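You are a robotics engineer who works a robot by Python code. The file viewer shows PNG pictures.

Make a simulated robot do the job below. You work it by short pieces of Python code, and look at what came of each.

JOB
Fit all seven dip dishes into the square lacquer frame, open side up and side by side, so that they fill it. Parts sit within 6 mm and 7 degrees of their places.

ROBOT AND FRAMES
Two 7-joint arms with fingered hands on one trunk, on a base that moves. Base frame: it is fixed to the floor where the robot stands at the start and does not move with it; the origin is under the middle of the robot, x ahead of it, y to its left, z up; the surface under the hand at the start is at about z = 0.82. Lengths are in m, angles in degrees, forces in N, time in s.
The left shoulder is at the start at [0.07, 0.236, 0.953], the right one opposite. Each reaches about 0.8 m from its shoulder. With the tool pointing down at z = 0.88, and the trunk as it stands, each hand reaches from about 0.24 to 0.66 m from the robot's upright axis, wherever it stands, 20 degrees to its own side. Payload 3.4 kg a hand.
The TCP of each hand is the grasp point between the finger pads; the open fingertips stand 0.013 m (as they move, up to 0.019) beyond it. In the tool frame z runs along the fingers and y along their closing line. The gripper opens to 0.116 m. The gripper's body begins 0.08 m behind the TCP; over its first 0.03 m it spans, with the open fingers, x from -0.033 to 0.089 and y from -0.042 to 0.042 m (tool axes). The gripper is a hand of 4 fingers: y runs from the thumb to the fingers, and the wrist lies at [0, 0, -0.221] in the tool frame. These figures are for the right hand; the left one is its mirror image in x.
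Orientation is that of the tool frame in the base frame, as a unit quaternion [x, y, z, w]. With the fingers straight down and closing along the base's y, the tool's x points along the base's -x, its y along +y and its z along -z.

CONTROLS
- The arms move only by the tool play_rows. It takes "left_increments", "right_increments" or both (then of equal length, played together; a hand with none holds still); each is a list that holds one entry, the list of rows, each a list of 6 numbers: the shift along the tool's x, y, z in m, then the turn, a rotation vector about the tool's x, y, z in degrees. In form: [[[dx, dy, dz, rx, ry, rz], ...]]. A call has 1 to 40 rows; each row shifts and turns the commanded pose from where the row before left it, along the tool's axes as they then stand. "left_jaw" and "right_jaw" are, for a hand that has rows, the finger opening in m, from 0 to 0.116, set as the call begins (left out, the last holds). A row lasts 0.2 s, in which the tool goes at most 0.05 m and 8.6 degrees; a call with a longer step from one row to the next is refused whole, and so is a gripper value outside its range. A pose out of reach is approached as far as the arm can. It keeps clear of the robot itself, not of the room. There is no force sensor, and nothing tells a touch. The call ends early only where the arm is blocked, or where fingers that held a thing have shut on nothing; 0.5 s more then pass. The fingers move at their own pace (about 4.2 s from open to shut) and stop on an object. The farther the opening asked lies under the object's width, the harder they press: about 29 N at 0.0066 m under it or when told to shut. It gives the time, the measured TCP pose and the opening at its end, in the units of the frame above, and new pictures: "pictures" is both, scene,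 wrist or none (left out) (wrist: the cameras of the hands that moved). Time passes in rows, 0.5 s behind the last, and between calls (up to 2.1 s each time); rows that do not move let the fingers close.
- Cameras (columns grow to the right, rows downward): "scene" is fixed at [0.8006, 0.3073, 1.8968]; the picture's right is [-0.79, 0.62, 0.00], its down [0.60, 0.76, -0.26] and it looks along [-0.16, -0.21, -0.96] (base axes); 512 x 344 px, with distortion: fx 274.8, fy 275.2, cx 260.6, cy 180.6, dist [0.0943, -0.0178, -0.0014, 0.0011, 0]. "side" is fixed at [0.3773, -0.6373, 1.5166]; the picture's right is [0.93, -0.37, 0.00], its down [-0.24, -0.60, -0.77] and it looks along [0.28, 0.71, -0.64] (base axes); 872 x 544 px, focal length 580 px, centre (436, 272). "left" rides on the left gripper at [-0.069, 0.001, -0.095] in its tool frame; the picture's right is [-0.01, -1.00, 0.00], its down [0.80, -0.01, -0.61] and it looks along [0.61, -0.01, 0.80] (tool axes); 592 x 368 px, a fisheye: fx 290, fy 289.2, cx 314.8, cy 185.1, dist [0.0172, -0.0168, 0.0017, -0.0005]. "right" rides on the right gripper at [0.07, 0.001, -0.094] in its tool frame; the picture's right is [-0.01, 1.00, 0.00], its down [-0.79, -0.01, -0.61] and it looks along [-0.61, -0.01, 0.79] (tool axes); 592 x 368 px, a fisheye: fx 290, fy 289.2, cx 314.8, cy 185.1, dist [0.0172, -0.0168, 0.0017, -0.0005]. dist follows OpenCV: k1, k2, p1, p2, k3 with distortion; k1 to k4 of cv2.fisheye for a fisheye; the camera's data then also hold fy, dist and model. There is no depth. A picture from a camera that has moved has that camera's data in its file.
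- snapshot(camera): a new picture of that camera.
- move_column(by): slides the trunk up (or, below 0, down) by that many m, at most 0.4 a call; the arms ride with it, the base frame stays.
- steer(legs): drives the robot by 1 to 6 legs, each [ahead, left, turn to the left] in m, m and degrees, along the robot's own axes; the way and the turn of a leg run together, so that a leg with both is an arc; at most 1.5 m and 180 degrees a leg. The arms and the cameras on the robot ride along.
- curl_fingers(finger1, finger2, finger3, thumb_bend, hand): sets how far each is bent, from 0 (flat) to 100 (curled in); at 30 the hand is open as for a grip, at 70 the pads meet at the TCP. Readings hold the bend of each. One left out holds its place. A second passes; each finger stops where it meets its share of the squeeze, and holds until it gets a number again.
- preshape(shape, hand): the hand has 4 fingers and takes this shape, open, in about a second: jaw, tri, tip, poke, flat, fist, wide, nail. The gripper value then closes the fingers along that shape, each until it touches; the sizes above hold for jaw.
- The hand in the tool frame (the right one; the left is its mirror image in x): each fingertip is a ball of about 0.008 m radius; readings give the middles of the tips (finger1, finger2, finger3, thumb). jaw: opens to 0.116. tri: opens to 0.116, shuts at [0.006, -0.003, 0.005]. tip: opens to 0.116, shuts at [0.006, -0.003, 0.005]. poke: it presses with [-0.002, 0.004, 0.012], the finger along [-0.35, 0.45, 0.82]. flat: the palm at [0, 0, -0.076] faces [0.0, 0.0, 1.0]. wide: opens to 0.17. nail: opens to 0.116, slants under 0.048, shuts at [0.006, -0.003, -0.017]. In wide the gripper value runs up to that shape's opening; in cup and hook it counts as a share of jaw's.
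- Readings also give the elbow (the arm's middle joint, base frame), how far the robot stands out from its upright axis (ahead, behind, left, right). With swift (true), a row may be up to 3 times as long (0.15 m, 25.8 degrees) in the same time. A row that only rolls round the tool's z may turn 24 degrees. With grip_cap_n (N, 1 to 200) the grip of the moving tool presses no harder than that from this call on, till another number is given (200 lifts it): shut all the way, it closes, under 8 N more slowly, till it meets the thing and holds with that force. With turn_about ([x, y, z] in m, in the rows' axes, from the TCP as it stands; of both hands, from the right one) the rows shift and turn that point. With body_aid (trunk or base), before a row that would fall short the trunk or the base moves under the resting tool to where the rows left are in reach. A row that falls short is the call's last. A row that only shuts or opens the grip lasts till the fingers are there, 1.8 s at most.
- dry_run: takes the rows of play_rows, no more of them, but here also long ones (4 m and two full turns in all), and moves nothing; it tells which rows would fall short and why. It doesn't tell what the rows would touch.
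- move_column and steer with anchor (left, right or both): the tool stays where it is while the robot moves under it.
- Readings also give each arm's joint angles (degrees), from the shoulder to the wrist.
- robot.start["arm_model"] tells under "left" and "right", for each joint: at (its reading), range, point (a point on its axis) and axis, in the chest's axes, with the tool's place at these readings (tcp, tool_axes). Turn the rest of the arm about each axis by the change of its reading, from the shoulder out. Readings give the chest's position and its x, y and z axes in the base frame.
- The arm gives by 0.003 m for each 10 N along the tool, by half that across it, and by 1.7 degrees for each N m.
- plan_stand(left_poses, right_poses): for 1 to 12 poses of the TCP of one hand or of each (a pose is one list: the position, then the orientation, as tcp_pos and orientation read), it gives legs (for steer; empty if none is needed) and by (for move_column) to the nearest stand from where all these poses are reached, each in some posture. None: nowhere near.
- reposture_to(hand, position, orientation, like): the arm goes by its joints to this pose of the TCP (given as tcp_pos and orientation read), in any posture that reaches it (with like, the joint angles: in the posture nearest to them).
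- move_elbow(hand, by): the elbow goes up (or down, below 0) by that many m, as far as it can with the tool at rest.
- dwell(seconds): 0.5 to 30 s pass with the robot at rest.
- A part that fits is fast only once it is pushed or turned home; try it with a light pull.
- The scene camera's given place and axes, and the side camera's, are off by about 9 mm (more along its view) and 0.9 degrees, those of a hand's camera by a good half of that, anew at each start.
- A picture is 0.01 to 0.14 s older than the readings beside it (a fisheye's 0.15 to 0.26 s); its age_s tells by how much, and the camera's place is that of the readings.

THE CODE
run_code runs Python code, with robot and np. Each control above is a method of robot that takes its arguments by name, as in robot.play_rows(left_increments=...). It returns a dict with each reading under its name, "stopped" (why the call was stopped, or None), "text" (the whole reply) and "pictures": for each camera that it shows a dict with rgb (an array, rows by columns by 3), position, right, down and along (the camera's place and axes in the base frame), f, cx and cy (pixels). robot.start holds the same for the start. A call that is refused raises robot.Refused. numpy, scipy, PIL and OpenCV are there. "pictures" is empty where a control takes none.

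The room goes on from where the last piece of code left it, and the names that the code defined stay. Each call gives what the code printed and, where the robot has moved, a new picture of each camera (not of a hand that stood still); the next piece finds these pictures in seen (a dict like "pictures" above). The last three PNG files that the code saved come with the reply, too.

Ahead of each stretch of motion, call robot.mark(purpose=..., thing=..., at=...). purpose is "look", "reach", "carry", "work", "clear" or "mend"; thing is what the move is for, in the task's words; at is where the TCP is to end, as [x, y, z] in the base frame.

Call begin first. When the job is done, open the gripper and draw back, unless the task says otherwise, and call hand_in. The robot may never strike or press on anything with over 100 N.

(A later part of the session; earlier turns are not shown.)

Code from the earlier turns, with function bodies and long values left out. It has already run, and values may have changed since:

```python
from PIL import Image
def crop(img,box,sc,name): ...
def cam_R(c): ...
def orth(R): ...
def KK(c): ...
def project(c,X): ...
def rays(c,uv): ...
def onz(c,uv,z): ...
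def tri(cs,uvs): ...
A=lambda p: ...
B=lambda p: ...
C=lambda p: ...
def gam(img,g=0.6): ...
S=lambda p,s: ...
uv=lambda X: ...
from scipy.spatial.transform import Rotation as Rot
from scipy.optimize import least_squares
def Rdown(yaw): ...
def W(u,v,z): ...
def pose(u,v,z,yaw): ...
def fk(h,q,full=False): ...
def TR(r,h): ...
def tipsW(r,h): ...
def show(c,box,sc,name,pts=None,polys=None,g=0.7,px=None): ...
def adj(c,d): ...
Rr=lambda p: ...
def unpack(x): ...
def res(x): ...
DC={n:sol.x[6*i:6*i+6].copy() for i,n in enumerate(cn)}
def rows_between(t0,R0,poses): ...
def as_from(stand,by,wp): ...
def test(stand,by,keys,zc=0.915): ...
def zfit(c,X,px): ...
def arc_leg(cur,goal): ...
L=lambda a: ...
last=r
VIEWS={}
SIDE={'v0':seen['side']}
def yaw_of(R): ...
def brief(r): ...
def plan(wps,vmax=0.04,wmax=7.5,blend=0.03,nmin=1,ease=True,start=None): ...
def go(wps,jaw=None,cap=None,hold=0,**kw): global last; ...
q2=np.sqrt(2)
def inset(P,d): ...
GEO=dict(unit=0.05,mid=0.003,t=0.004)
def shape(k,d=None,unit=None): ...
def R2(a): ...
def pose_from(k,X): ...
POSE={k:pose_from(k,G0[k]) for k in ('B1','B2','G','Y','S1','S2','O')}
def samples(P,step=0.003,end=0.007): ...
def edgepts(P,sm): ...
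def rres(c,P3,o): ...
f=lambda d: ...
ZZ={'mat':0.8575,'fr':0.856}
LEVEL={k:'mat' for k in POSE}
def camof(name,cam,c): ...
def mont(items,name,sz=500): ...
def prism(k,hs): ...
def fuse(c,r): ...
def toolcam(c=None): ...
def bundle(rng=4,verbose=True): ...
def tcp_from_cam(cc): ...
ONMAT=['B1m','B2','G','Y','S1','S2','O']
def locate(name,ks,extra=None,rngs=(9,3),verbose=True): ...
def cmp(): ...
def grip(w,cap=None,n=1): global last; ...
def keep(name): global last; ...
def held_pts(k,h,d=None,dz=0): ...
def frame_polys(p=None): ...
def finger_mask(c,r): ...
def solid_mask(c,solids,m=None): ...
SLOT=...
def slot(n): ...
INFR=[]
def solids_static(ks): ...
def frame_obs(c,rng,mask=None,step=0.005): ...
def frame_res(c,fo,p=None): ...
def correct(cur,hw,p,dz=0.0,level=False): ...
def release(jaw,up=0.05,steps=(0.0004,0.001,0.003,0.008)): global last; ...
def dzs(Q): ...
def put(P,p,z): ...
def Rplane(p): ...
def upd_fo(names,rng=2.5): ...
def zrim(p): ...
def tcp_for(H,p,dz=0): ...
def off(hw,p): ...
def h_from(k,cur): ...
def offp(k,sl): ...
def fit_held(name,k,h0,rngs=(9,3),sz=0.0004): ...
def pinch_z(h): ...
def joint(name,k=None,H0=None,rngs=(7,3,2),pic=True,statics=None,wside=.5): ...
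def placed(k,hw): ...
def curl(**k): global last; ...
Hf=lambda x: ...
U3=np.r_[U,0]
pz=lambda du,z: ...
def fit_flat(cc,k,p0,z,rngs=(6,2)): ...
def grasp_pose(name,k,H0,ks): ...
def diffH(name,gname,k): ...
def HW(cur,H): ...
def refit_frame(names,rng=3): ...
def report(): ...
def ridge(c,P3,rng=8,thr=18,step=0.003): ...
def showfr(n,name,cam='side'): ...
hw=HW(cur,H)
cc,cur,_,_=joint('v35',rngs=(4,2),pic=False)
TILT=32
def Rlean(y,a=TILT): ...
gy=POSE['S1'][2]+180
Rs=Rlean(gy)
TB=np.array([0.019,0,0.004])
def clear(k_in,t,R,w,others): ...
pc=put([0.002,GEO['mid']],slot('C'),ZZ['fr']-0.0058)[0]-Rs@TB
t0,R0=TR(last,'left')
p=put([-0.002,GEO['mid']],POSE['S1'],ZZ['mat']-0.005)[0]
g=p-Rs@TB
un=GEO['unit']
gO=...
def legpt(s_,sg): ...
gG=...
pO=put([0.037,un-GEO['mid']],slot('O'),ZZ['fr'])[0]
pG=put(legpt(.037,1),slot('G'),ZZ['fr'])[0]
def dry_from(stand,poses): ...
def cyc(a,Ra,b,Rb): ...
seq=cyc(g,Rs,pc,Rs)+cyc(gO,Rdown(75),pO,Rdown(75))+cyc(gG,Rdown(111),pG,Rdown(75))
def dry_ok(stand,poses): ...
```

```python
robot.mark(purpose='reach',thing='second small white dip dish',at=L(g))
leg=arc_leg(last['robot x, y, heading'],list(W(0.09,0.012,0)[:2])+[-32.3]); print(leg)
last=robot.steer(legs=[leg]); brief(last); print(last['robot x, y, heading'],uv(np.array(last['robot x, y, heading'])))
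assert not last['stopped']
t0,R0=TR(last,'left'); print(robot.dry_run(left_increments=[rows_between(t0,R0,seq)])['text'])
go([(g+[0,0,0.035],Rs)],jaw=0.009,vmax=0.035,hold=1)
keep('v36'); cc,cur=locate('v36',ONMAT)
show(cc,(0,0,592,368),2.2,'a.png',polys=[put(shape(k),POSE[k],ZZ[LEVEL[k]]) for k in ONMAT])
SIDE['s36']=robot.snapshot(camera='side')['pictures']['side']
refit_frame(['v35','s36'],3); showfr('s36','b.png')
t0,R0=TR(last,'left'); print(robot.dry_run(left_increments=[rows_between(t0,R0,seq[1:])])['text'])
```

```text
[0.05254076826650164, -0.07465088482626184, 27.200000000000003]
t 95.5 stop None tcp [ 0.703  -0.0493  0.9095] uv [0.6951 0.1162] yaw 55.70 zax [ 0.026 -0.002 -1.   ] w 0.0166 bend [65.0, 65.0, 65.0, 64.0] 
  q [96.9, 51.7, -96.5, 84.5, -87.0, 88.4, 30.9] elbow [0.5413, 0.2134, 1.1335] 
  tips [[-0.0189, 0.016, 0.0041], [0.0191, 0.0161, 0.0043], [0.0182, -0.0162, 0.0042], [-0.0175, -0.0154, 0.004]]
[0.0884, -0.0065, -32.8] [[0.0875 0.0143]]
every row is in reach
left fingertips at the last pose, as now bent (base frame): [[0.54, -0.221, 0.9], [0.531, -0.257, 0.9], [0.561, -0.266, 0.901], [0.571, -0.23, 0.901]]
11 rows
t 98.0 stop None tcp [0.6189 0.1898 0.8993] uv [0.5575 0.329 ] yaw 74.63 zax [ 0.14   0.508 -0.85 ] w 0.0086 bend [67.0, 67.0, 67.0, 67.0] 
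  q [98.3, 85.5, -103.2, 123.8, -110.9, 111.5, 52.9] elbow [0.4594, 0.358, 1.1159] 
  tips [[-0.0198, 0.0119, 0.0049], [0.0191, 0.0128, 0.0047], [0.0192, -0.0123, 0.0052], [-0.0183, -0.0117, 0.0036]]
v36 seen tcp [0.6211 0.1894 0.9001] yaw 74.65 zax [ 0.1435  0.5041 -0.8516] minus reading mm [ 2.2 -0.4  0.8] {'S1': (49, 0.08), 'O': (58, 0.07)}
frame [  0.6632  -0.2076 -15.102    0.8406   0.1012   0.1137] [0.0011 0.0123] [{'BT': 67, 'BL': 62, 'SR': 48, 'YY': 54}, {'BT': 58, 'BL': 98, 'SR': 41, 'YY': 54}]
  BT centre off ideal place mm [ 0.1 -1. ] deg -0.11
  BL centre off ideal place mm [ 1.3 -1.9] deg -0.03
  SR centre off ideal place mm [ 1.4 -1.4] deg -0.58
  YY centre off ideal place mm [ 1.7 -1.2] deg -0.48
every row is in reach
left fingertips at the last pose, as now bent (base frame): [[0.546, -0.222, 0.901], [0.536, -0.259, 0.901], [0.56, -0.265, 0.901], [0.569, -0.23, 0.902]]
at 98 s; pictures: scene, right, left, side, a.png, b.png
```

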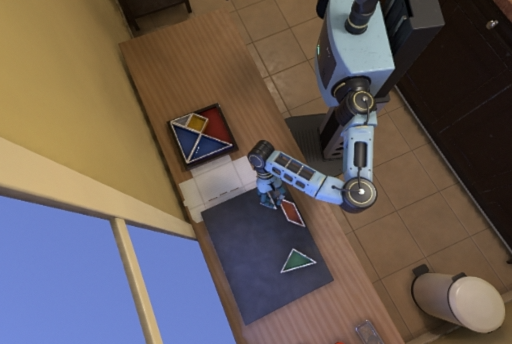

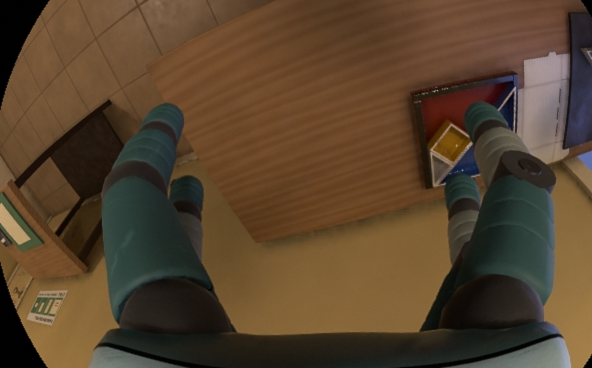

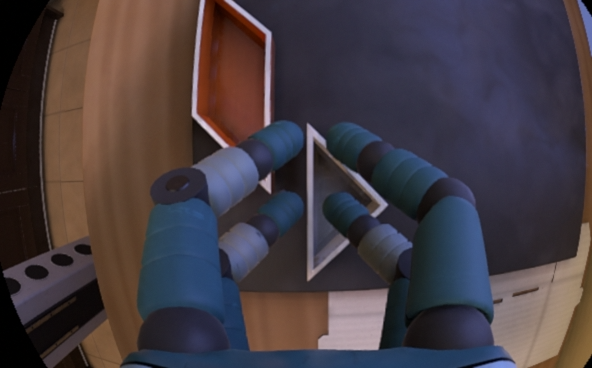

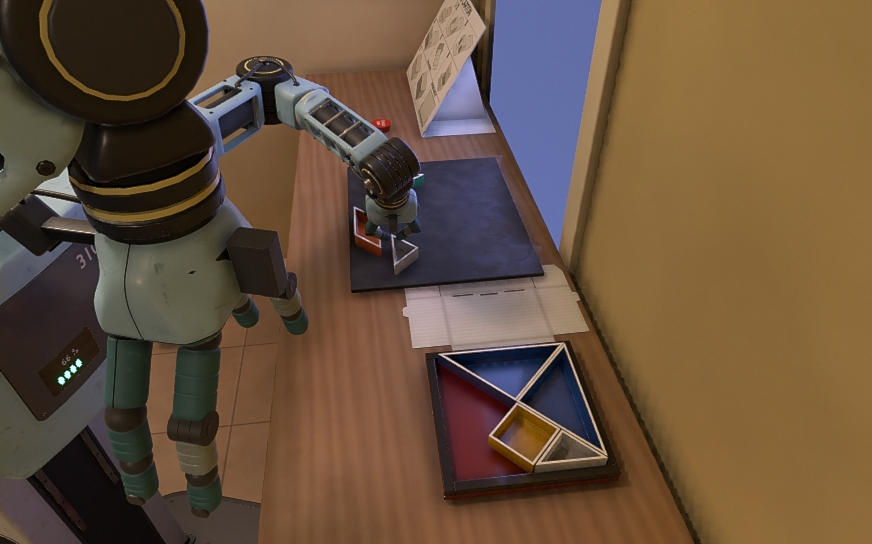

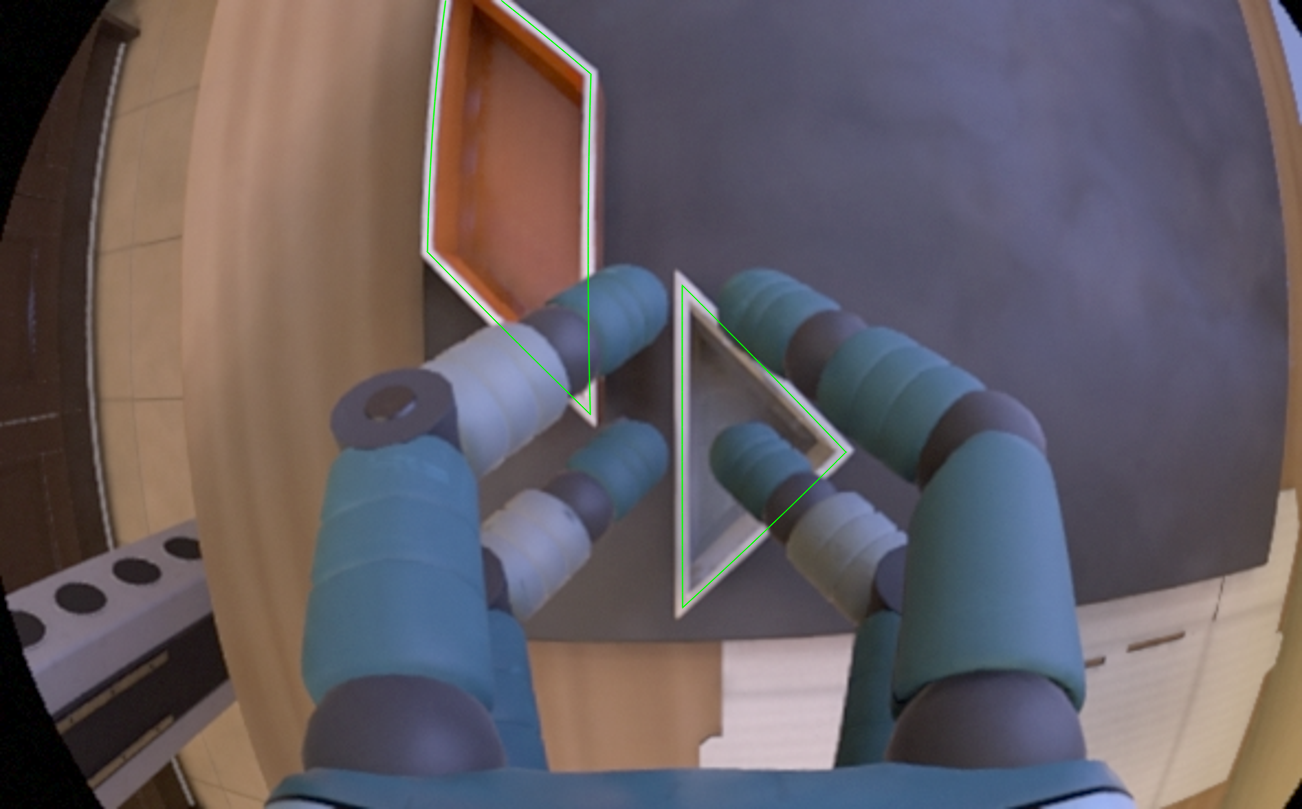

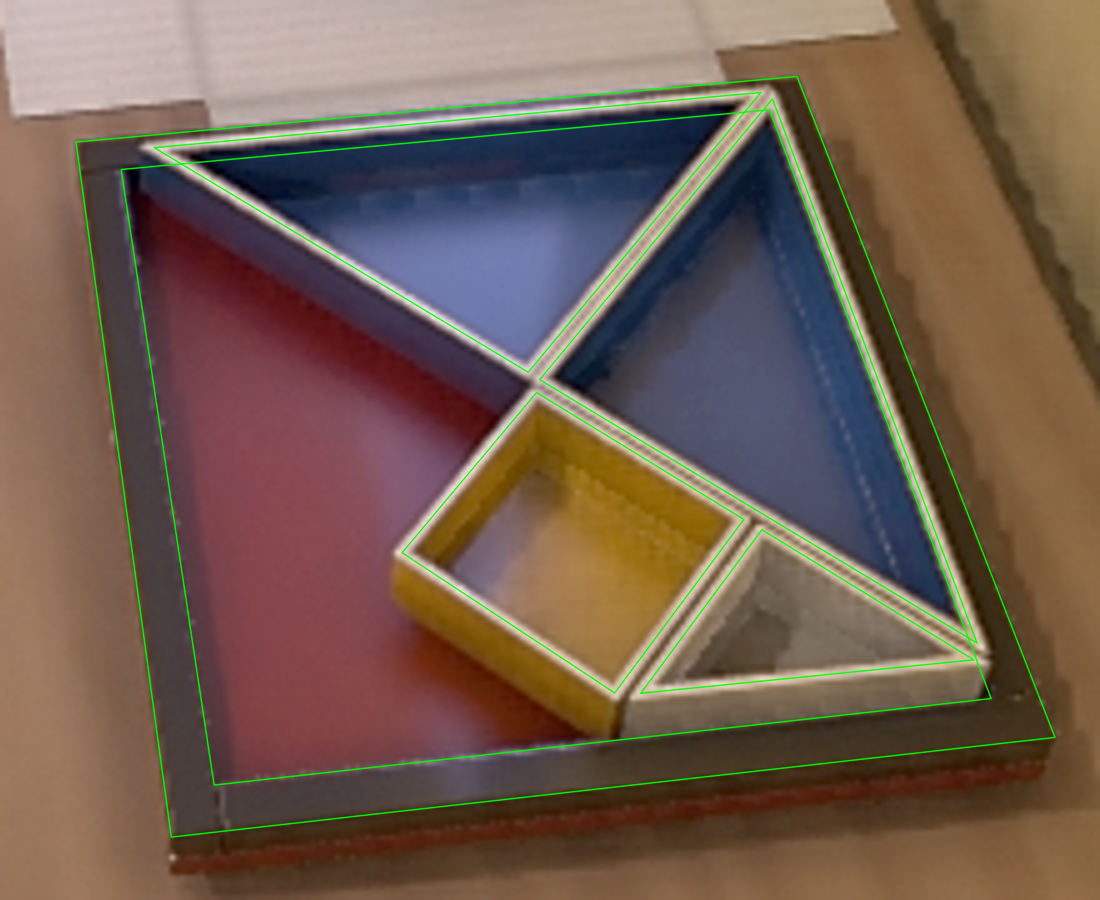

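```python
keep('v36'); cc,cur=locate('v36',ONMAT); POSE['S1']=fit_flat(cc,'S1',POSE['S1'],ZZ['mat']); POSE['O']=fit_flat(cc,'O',POSE['O'],ZZ['mat'])
gy=POSE['S1'][2]+180; Rs=Rlean(gy); p=put([-0.002,GEO['mid']],POSE['S1'],ZZ['mat']-0.0058)[0]; g=p-Rs@TB
go([(g+[0,0,0.018],Rs),(g,Rs)],vmax=0.01,blend=0.006,start=cur,hold=1)
keep('v37'); cc,cur=locate('v37',ONMAT); d=cur[0]+cur[1]@TB-p; print(d,clear('S1',cur[0],cur[1],0.009,['O']))
assert np.abs(d).max()<0.003 and d[2]<0.0016
grip(0.0,n=2)
ONMAT.remove('S1'); keep('v38'); cc,cur=locate('v38',ONMAT); print(cur[0]+cur[1]@TB-p)
PINCH=np.array([0.019,0]); HG=h_from('S1',cur); H=fit_held('v38','S1',HG,sz=.001); HG=grasp_pose('v38','S1',H,ONMAT); print(HG)
show(toolcam(VIEWS['v38'][0]),(150,60,500,360),3.5,'a.png',polys=[held_pts('S1',HG)])
```

```text
v36 seen tcp [0.6211 0.1894 0.9001] yaw 74.65 zax [ 0.1434  0.5042 -0.8516] minus reading mm [ 2.2 -0.4  0.8] {'S1': (49, 0.08), 'O': (58, 0.06)}
S1 [   0.6124    0.1748 -105.0129] [37 14 20] 0.09346766074264103
O [ 0.6082  0.2313 75.4142] [26 13 34 12] 0.04758173154170862
7 rows
t 99.7 stop None tcp [0.6168 0.1896 0.8665] uv [0.5555 0.3284] yaw 75.36 zax [ 0.135  0.517 -0.845] w 0.0086 bend [67.0, 67.0, 67.0, 67.0] 
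  q [94.1, 84.4, -105.5, 123.2, -113.7, 107.4, 56.0] elbow [0.468, 0.3519, 1.1063] 
  tips [[-0.0198, 0.0119, 0.0049], [0.0191, 0.0128, 0.0047], [0.0192, -0.0123, 0.0052], [-0.0183, -0.0117, 0.0036]]
v37 seen tcp [0.6179 0.1908 0.8672] yaw 75.15 zax [ 0.136   0.5172 -0.845 ] minus reading mm [1.1 1.2 0.7] {'S1': (36, 0.32), 'O': (45, 0.43)}
[-0.0013  0.0013  0.0008] {('f2', 'S1'): [4.6, 33.3, 28.9], ('f2', 'O'): [1.5, 90.1, 63.0, 2.3], ('f3', 'S1'): [1.4, 2.8, 9.0], ('th', 'S1'): [9.8, 33.4, 7.1]}
t 100.9 stop None tcp [0.6168 0.1896 0.8662] uv [0.5555 0.3284] yaw 75.28 zax [ 0.135  0.517 -0.846] w 0.0004 bend [72.0, 70.0, 70.0, 74.0] 
  q [94.1, 84.4, -105.5, 123.2, -113.7, 107.4, 56.0] elbow [0.468, 0.3519, 1.1063] 
  tips [[-0.0192, 0.0049, 0.003], [0.0189, 0.0072, 0.0058], [0.0194, -0.0069, 0.0054], [-0.0181, -0.0052, 0.0028]]
v38 seen tcp [0.6188 0.1904 0.8672] yaw 75.93 zax [ 0.1321  0.5186 -0.8448] minus reading mm [2.  0.8 1. ] {'O': (48, 0.07)}
[-0.0002  0.0008  0.0009]
v38 S1 in hand mm [19.1  3.4 -2. ] x axis [ 0.8438  0.0011 -0.5366] up [-0.5366  0.0025 -0.8438] n [32 13] mad 0.13 sd [1.02 0.04 0.74 2.22 2.17 0.11]
S1 [   0.6113    0.1744 -104.2057] [32 14] 0.12780117185542633
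(array([ 0.0192,  0.0034, -0.002 ]), array([[ 0.8418,  0.0033, -0.5398],
       [ 0.0013, -1.    , -0.0041],
       [-0.5398,  0.0027, -0.8418]]))
at 101 s; pictures: scene, left, side, a.png
```

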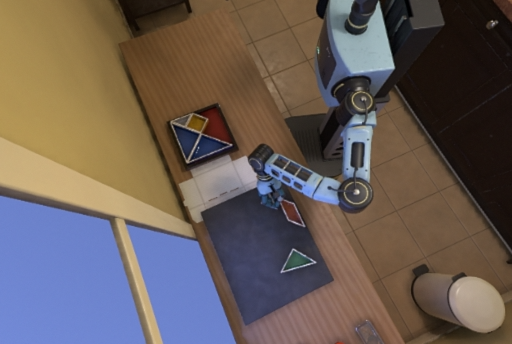

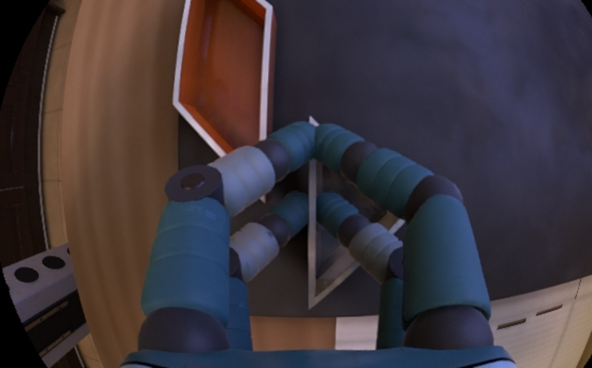

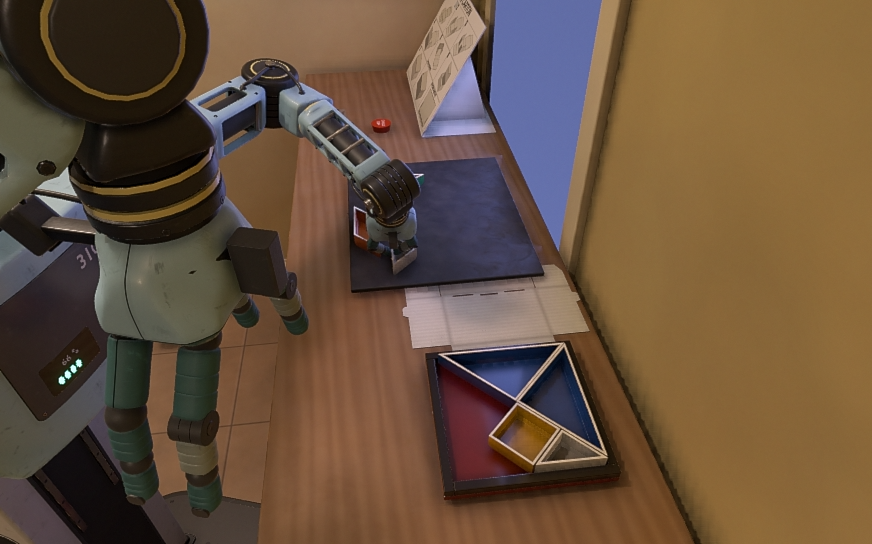

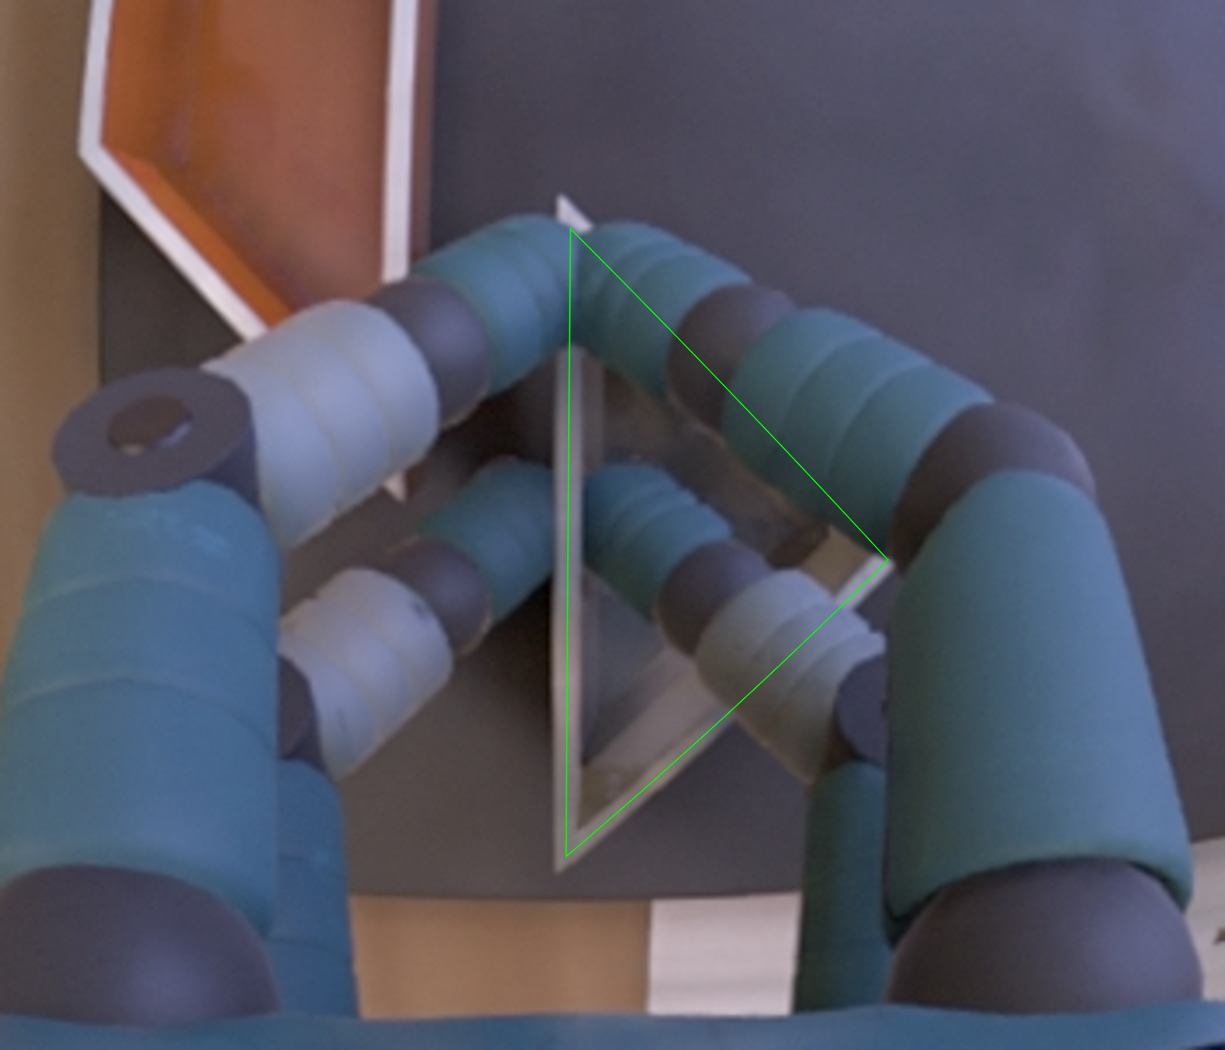

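```python
SLOT['C']=(-1,0,-90,1.8,-1.3)
tg,Rg=tcp_for(HG,slot('C'))
robot.mark(purpose='carry',thing='second small white dip dish',at=L(tg))
go([(cur[0]+[0,0,0.045],Rs)],vmax=0.012,start=cur)
keep('v39'); H=diffH('v39','v38','S1'); print(H)
show(toolcam(VIEWS['v39'][0]),(150,60,500,360),3.5,'a.png',polys=[held_pts('S1',HG)])
```

```text
7 rows
t 102.9 stop None tcp [0.6182 0.1906 0.9114] uv [0.5566 0.3296] yaw 74.34 zax [ 0.135  0.509 -0.85 ] w 0.007 bend [73.0, 71.0, 70.0, 67.0] 
  q [97.8, 85.9, -100.3, 124.5, -109.6, 113.7, 52.3] elbow [0.4625, 0.3541, 1.1152] 
  tips [[-0.0196, 0.0026, 0.0], [0.0189, 0.0072, 0.0058], [0.0194, -0.0069, 0.0054], [-0.0188, -0.0069, 0.0015]]
v38 S1 in hand mm [19.2  3.4 -2. ] x axis [ 0.8452  0.0011 -0.5345] up [-0.5345  0.0024 -0.8452] n [32 14] mad 0.11 sd [0.75 0.04 0.59 2.21 2.19 0.11]
v39 S1 in hand mm [22.6  2.1 -3.8] x axis [ 0.9209  0.0032 -0.3899] up [-0.3826 -0.1855 -0.9051] n [31 10  4] mad 0.11 sd [0.47 0.04 0.35 1.01 1.13 0.19]
(array([ 0.0226,  0.0021, -0.0038]), array([[ 0.9184,  0.0779, -0.3878],
       [ 0.0022, -0.9814, -0.1919],
       [-0.3956,  0.1754, -0.9015]]))
at 103 s; pictures: scene, left, side, a.png
```

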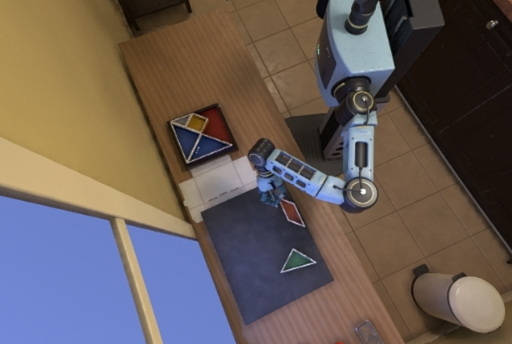

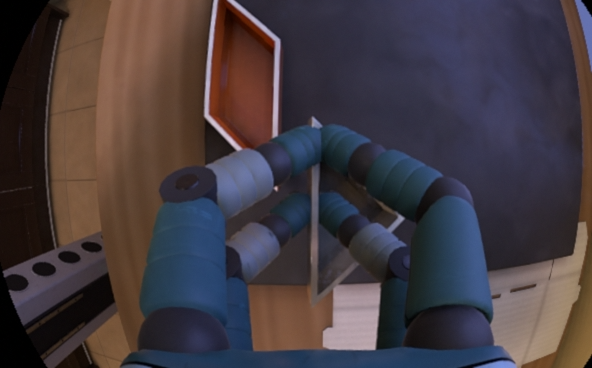

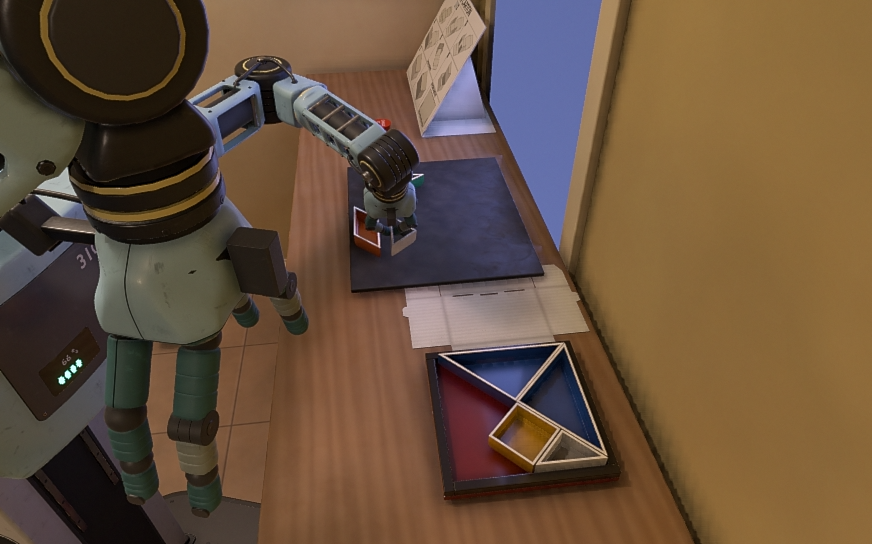

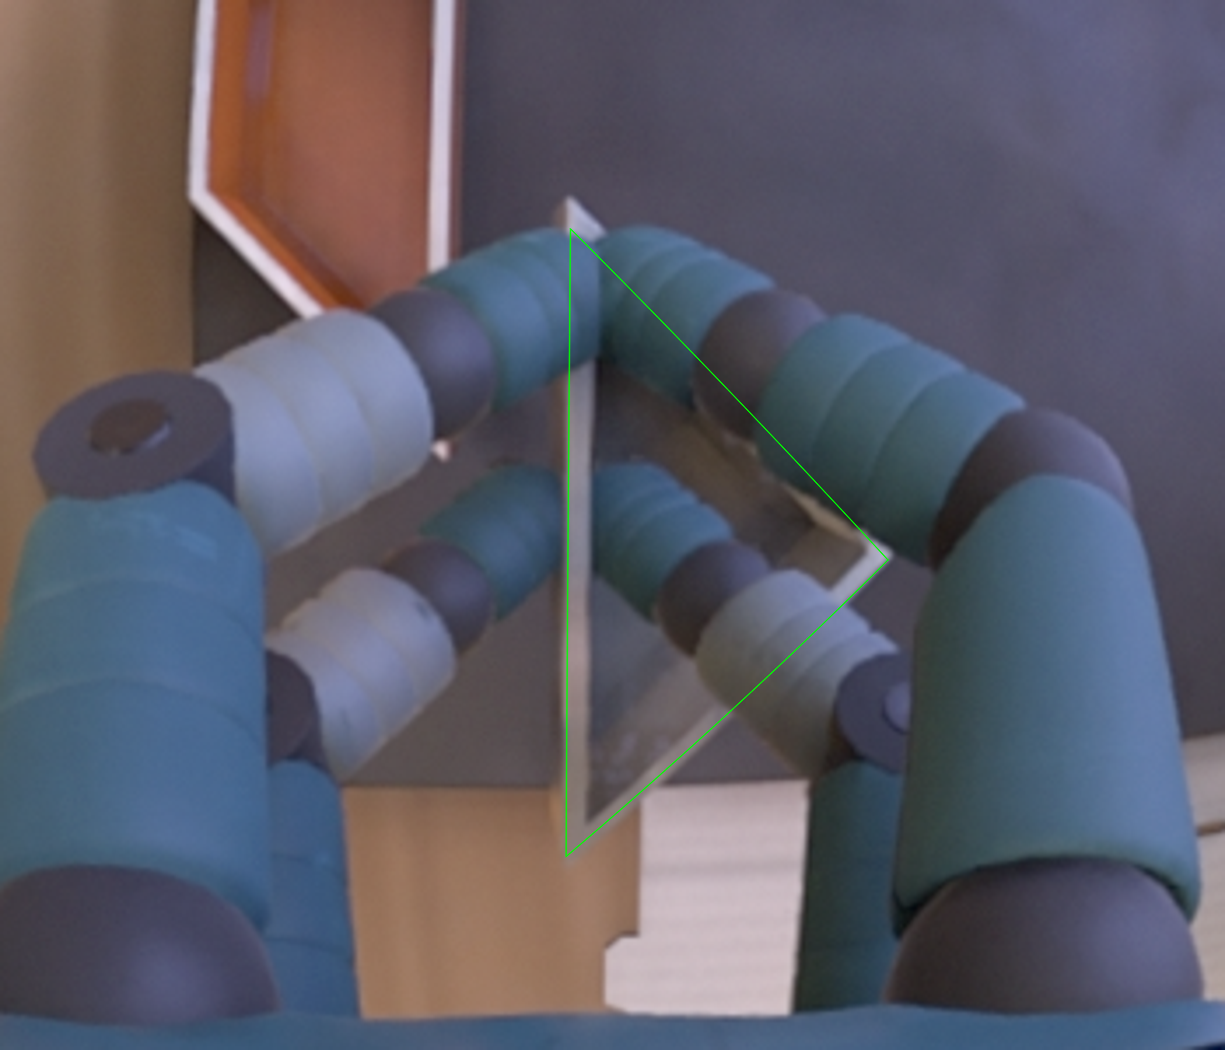

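```python
def rot_about_pinch(H,rv):
    R=Rot.from_rotvec(H[1]@np.radians(rv)).as_matrix(); P=np.array([0.019,0.0006,0.0056]); return (P+R@(H[0]-P),R@H[1])
H=rot_about_pinch(HG,[-7,0,0])
tg,Rg=tcp_for(H,slot('C'),0.04)
t0,R0=TR(last,'left'); print(robot.dry_run(left_increments=[rows_between(t0,R0,[(tg,Rg),(tg-[0,0,.042],Rg)])])['text'])
go([(tg-0.004*U3,Rg)],vmax=0.03,hold=1)
keep('v40'); cc,cur,_,_=joint('v40','S1',H,rngs=(5,2,2),wside=0,pic=False); hw=HW(cur,H); off(hw,slot('C'))
def showheld(v,k,cc,hw):
    pl=[held_pts(k,hw,.0012),held_pts(k,hw,.0012,.02)]
    show(cc,(0,0,592,368),2.2,'a.png',polys=frame_polys()[:2]+[put(shape(a),POSE[a],ZZ['fr']) for a in INFR],g=.55)
    cs_=adj(SIDE[v],DC['side']); c0=project(cs_,hw[0])[0].astype(int); bs=(c0[0]-50,c0[1]-55,c0[0]+60,c0[1]+55)
    mont([(cc,(250,105,460,315),dict(g=.5)),(cs_,bs,dict(g=.6)),(cc,(290,235,370,315),dict(g=.5)),(cc,(250,105,460,315),dict(g=.5,polys=pl)),(cs_,bs,dict(g=.6,polys=pl)),(cc,(290,235,370,315),dict(g=.5,polys=pl))],'b.png')
showheld('v40','S1',cc,hw)
```

```text
every row is in reach
left fingertips at the last pose, as now bent (base frame): [[0.62, -0.165, 0.873], [0.612, -0.193, 0.848], [0.626, -0.196, 0.849], [0.63, -0.166, 0.873]]
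16 rows
t 109.7 stop None tcp [ 0.6152 -0.1797  0.9049] uv [ 0.6402 -0.0311] yaw 79.26 zax [ 0.249  0.504 -0.827] w 0.008 bend [74.0, 71.0, 70.0, 67.0] 
  q [99.5, 5.3, -111.4, 61.1, -89.3, 106.3, 70.8] elbow [0.5009, 0.0048, 1.1487] 
  tips [[-0.0196, 0.0026, -0.001], [0.0186, 0.0063, 0.0042], [0.0194, -0.0069, 0.0054], [-0.0192, -0.0071, 0.0008]]
v40 S1 in hand mm [23.   1.5 -3.7] x axis [ 0.9566 -0.0058 -0.2913] up [-0.2817 -0.2737 -0.9196] n [37 14 15] mad 0.15 sd [0.21 0.04 0.33 0.54 0.59 0.17]
v40 tcp [ 0.6148 -0.1795  0.9043] yaw 79.21 minus reading [-0.4  0.2 -0.6] [-0.36  0.27  0.05] frame n [101, 28, 34, 0] 0.13 [] {'BT': (39, 0.07), 'BL': (75, 0.05), 'YY': (16, 0.09)}
  held [ 0.6089 -0.1999  0.8943] ang -103.07 up [ 0.0864 -0.3079  0.9475] in hand [23.1  1.5 -3.6] [-0.2852 -0.278  -0.9173] mad 0.09 side 0 None
  off slot (frame axes) mm [-7.6 -1.2] dz 39.2 rot [ 0.51  0.06 -0.23]
at 110 s; pictures: scene, left, side, a.png, b.png
```

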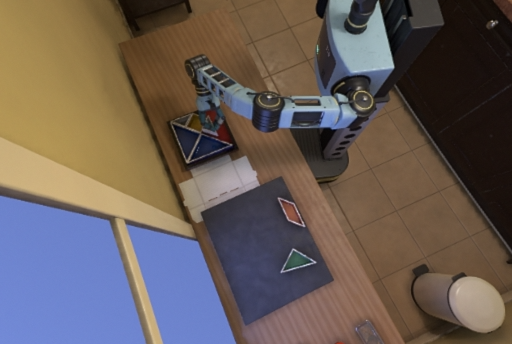

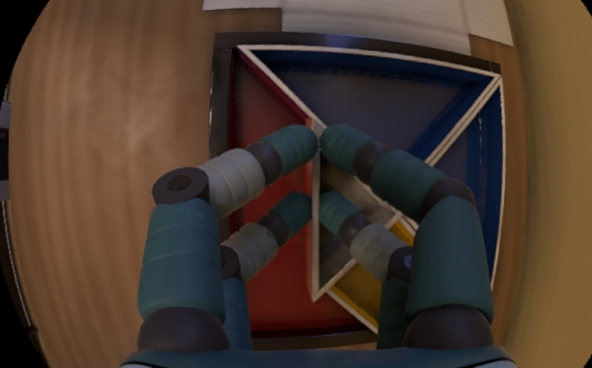

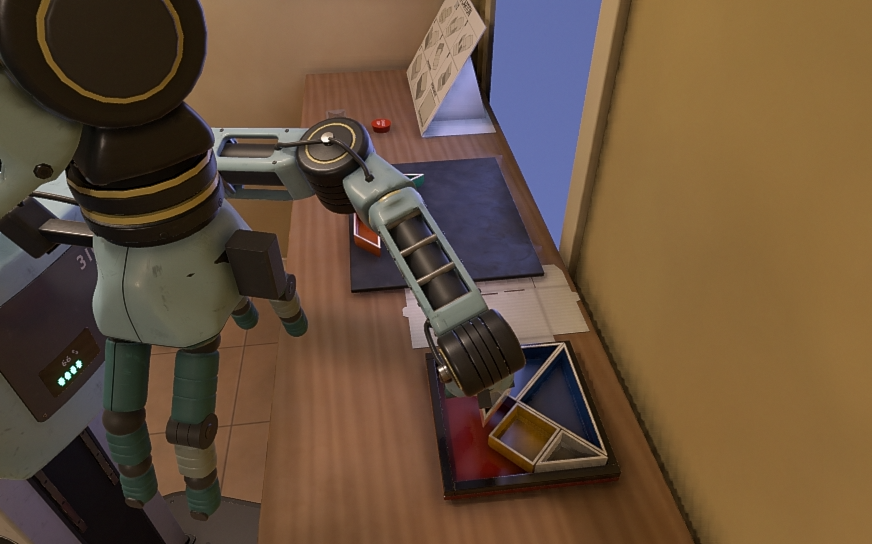

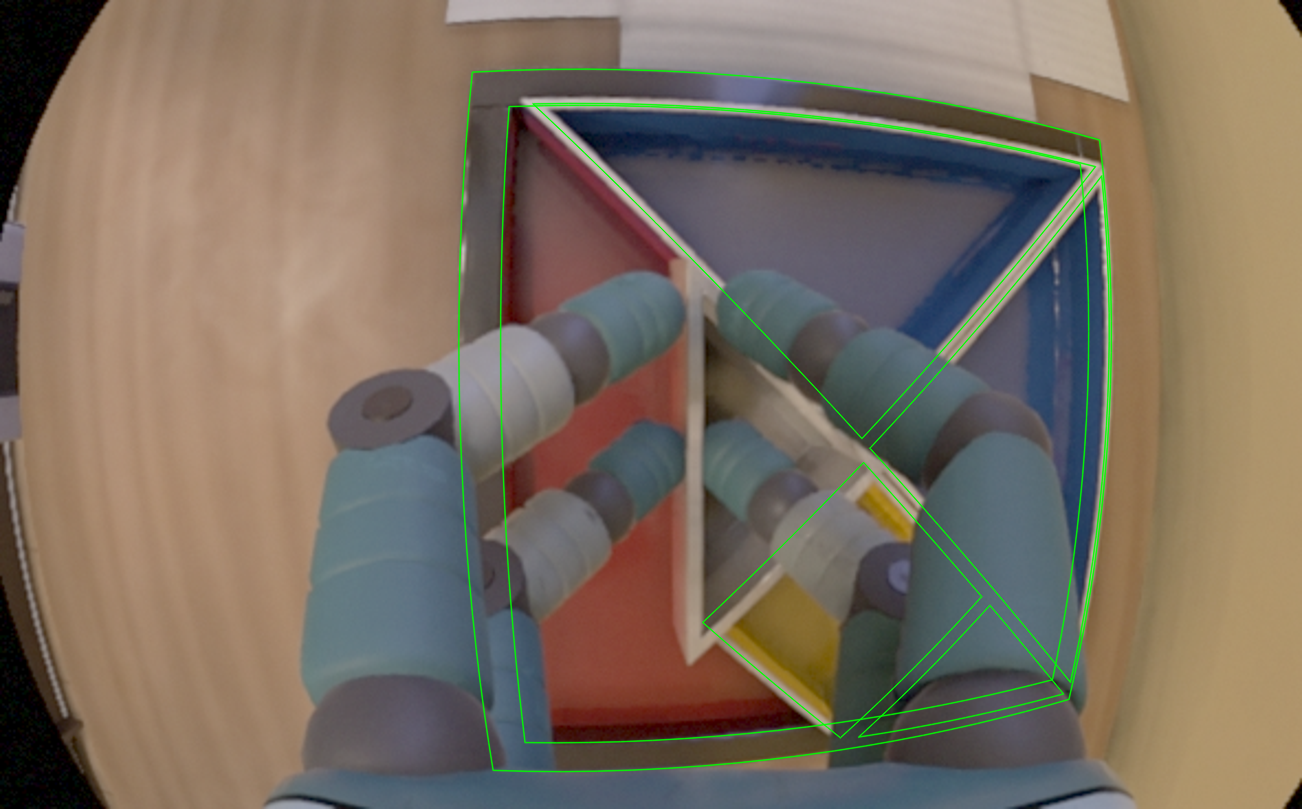

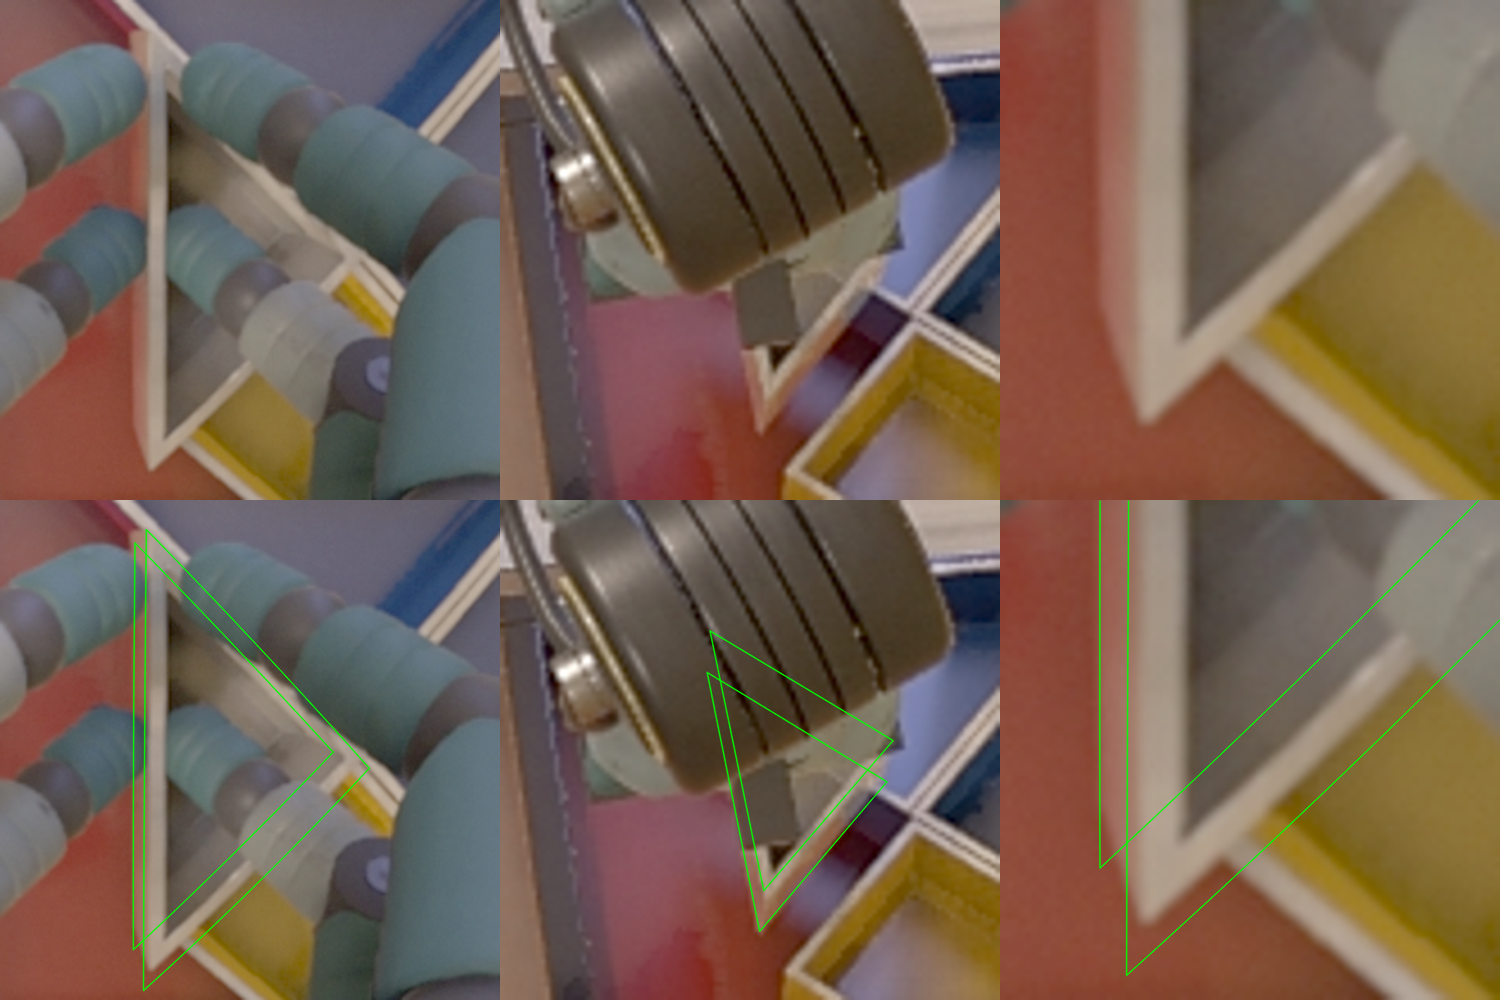

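```python
keep('v41'); cc,cur,Hf_,hwf=joint('v41','S1',H,rngs=(5,2,2),wside=0,pic=False)
cs_=adj(SIDE['v41'],DC['side']); pl=[held_pts('S1',hwf,.0012),held_pts('S1',hwf,.0012,.02)]
show(cc,(280,105,430,315),5,'/tmp/1.bmp',g=.5); show(cc,(280,105,430,315),5,'/tmp/2.bmp',g=.5,polys=pl)
Image.fromarray(np.hstack([np.array(Image.open(f'/tmp/{i}.bmp')) for i in (1,2)])).save('a.png')
show(cs_,(470,375,525,435),13,'/tmp/1.bmp',g=.7); show(cs_,(470,375,525,435),13,'/tmp/2.bmp',g=.7,polys=pl)
Image.fromarray(np.hstack([np.array(Image.open(f'/tmp/{i}.bmp')) for i in (1,2)])).save('b.png')
```

```text
v41 S1 in hand mm [23.4  1.4 -3.5] x axis [ 0.9618 -0.0056 -0.2736] up [-0.2658 -0.257  -0.9291] n [33 14  6] mad 0.17 sd [0.3  0.04 0.34 0.53 0.67 0.21]
v41 tcp [ 0.6147 -0.1795  0.9044] yaw 79.20 minus reading [-0.5  0.2 -0.5] [-0.36  0.26  0.04] frame n [100, 28, 33, 0] 0.12 [] {'BT': (39, 0.07), 'BL': (75, 0.06), 'YY': (16, 0.09)}
  held [ 0.6089 -0.2     0.8942] ang -102.78 up [ 0.0595 -0.3244  0.9441] in hand [23.4  1.4 -3.5] [-0.2659 -0.2562 -0.9293] mad 0.15 side 0 None
at 112 s; pictures: a.png, b.png
```

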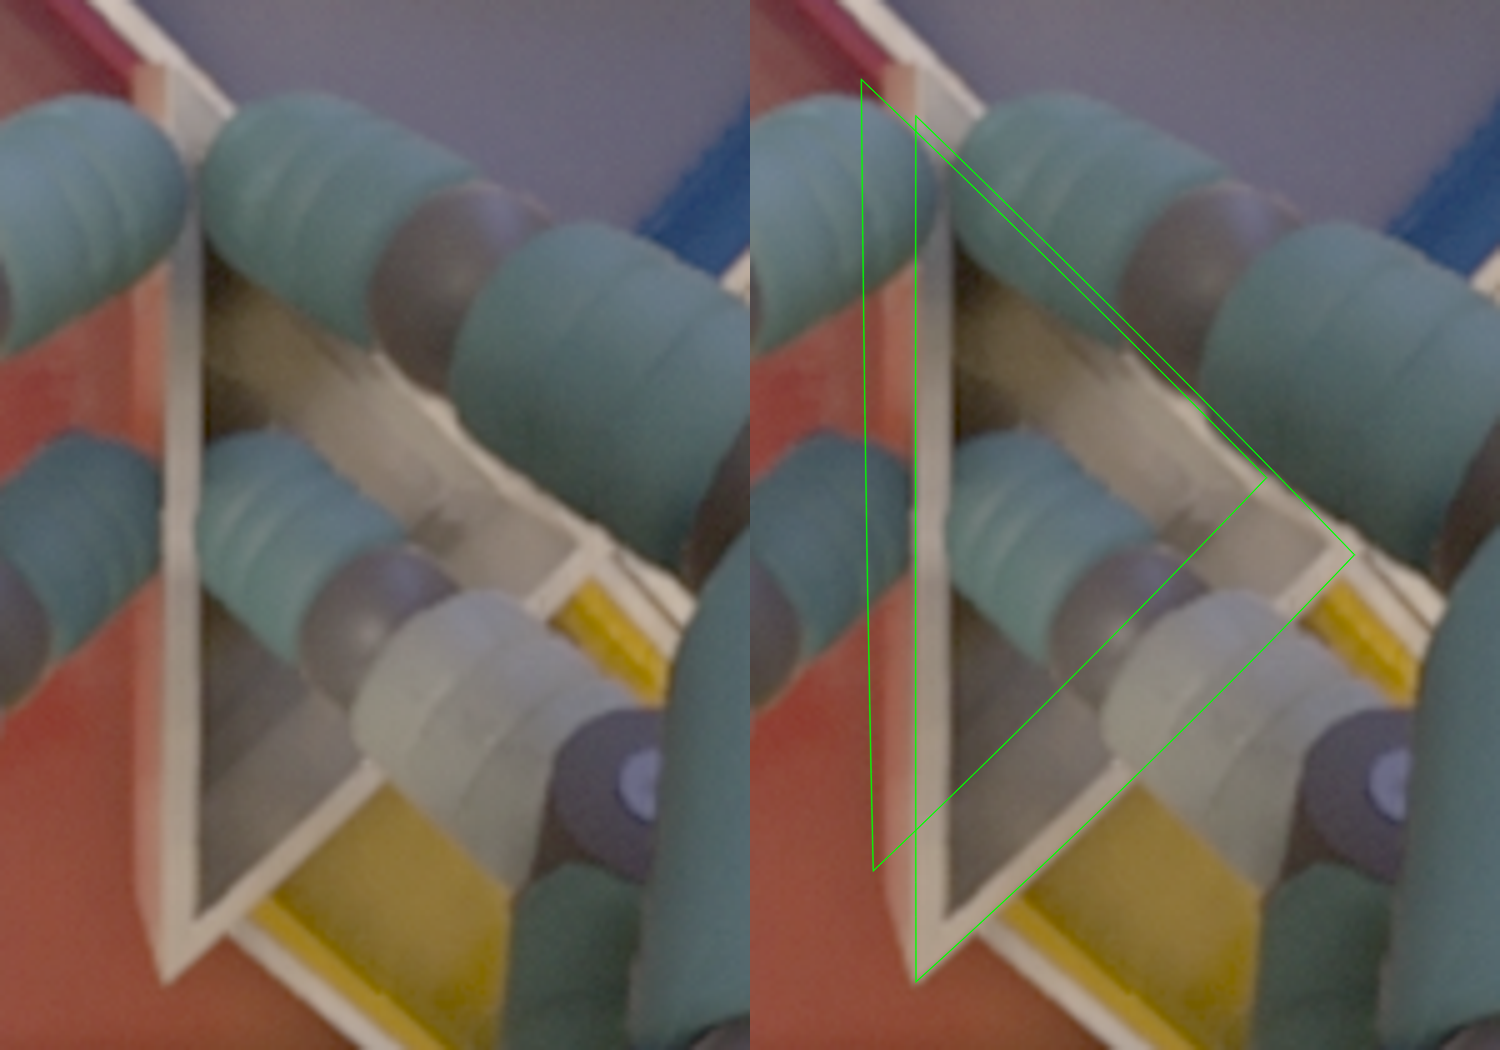

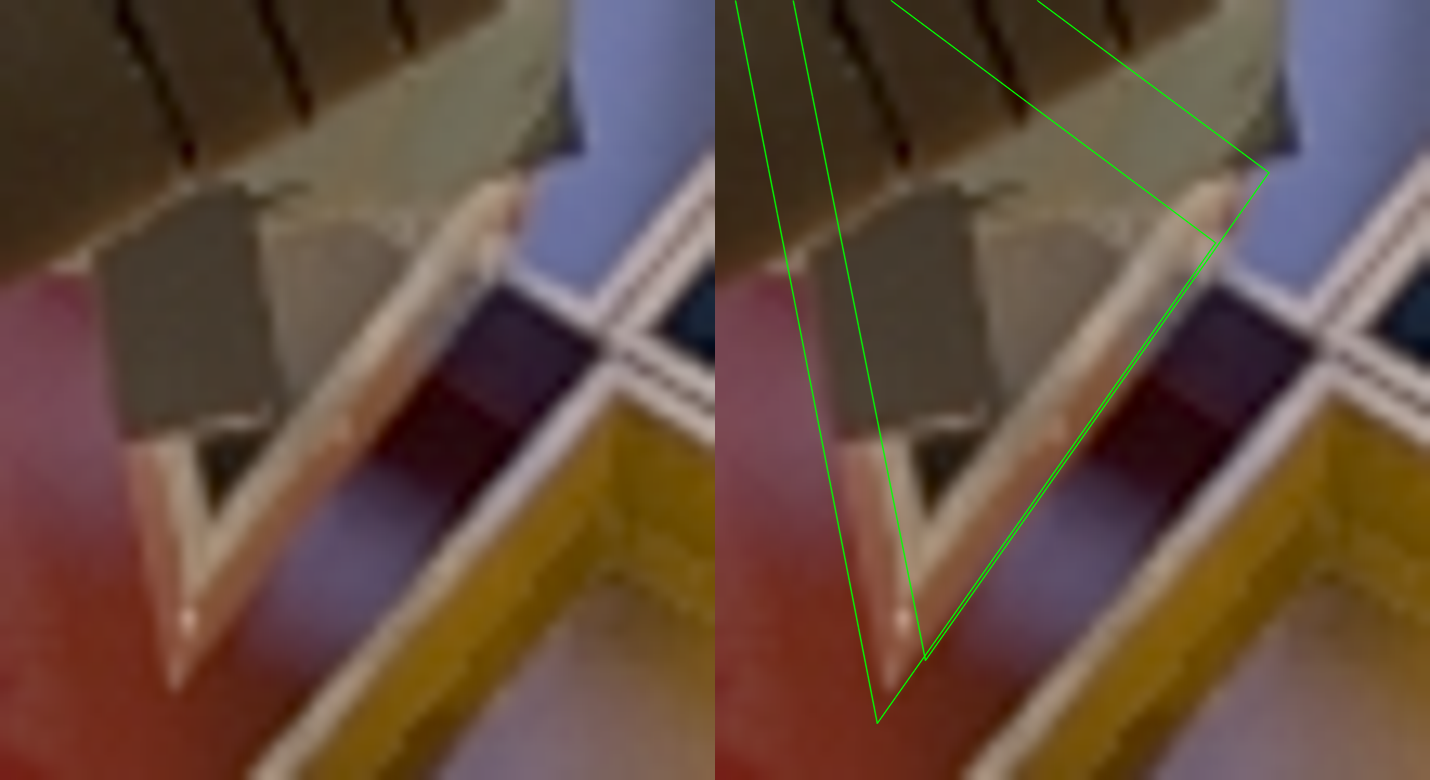

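```python
wp=[(0,.0012,0,(167,62)),(0,.0012,.02,(134,68)),(1,.0012,0,(164,990)),(1,.0012,.02,(137,900)),(1,.00425,0,(197,918)),(2,.00425,0,(578,545))]
sp=[(1,.0012,0,(190,618)),(1,.0012,.02,(173,697)),(1,.00425,0,(215,528)),(2,.0012,0,(535,175))]
H0=H; Hx=lambda x:(H0[0]+x[:3],H0[1]@Rot.from_rotvec(x[3:]).as_matrix()); PP=np.array([0.019,0.0006,0.0056])
def f(x):
    h=Hx(x); w=HW(cur,h)
    return np.concatenate([project(cc,held_pts('S1',w,d,z)[i])[0]-(S(p,5)+[280,105]) for i,d,z,p in wp]+[project(cs_,held_pts('S1',w,d,z)[i])[0]-(S(p,13)+[470,375]) for i,d,z,p in sp]+[(h[1].T@(PP-h[0])-HG[1].T@(PP-HG[0]))/.0015])
so=least_squares(f,np.zeros(6),x_scale='jac'); H=Hx(so.x); hw=HW(cur,H); print(so.fun.round(1),so.x[:3],np.degrees(so.x[3:])); off(hw,slot('C'))
assert np.abs(so.fun).max()<3 and np.degrees(np.abs(so.x[3:]).max())<13
tg,Rg=tcp_for(H,slot('C'),0.002); print(tg-cur[0])
go([(tg+[0,0,0.018]-0.005*U3,Rg),(tg-0.003*U3,Rg)],vmax=0.008,wmax=3,blend=0.004,start=cur,hold=1)
keep('v42'); cc,cur,_,_=joint('v42','S1',H,rngs=(5,2,2),wside=0,pic=False); hw=HW(cur,H); off(hw,slot('C')); showheld('v42','S1',cc,hw)
```

```text
[ 0.2  0.1 -0.5  0.2  0.2 -0.4 -0.8 -1.1 -0.6  1.9  0.  -0.2  0.8 -1.1 -0.   0.2  0.1  0.4  1.8 -1.7  0.2 -0.9  1.8] [ 0.0019 -0.0012  0.0027] [-3.3596  6.4211  1.2583]
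  off slot (frame axes) mm [-6.1 -1.2] dz 36.0 rot [7.6  1.59 1.05]
[ 0.0062  0.001  -0.0362]
9 rows
t 116.2 stop None tcp [ 0.6201 -0.1787  0.8688] uv [ 0.6447 -0.029 ] yaw 80.06 zax [ 0.279  0.389 -0.878] w 0.0081 bend [73.0, 71.0, 70.0, 67.0] 
  q [97.9, 11.5, -111.5, 70.5, -92.7, 97.2, 76.9] elbow [0.5171, 0.0305, 1.142] 
  tips [[-0.0189, 0.0048, 0.0001], [0.0188, 0.0069, 0.0056], [0.0186, -0.0078, 0.0053], [-0.0189, -0.0075, 0.0022]]
v42 S1 in hand mm [17.6  1.5 -1.5] x axis [ 0.9109 -0.0114 -0.4124] up [-0.4083 -0.1673 -0.8974] n [28 16] mad 0.11 sd [1.42 0.05 0.79 1.79 2.91 0.6 ]
v42 tcp [ 0.6186 -0.1771  0.8673] yaw 80.13 minus reading [-1.5  1.6 -1.5] [-0.28 -0.02 -0.07] frame n [64, 1, 21, 0] 0.1 [] {'BT': (46, 0.05), 'BL': (78, 0.06), 'YY': (24, 0.12)}
  held [ 0.6141 -0.1928  0.8605] ang -104.20 up [-0.0316 -0.037   0.9988] in hand [17.6  1.5 -1.5] [-0.4074 -0.1653 -0.8982] mad 0.09 side 2 1.72
  off slot (frame axes) mm [-2.5  0.8] dz 1.1 rot [ 0.02 -0.25  0.15]
at 116 s; pictures: scene, left, side, a.png, b.png
```

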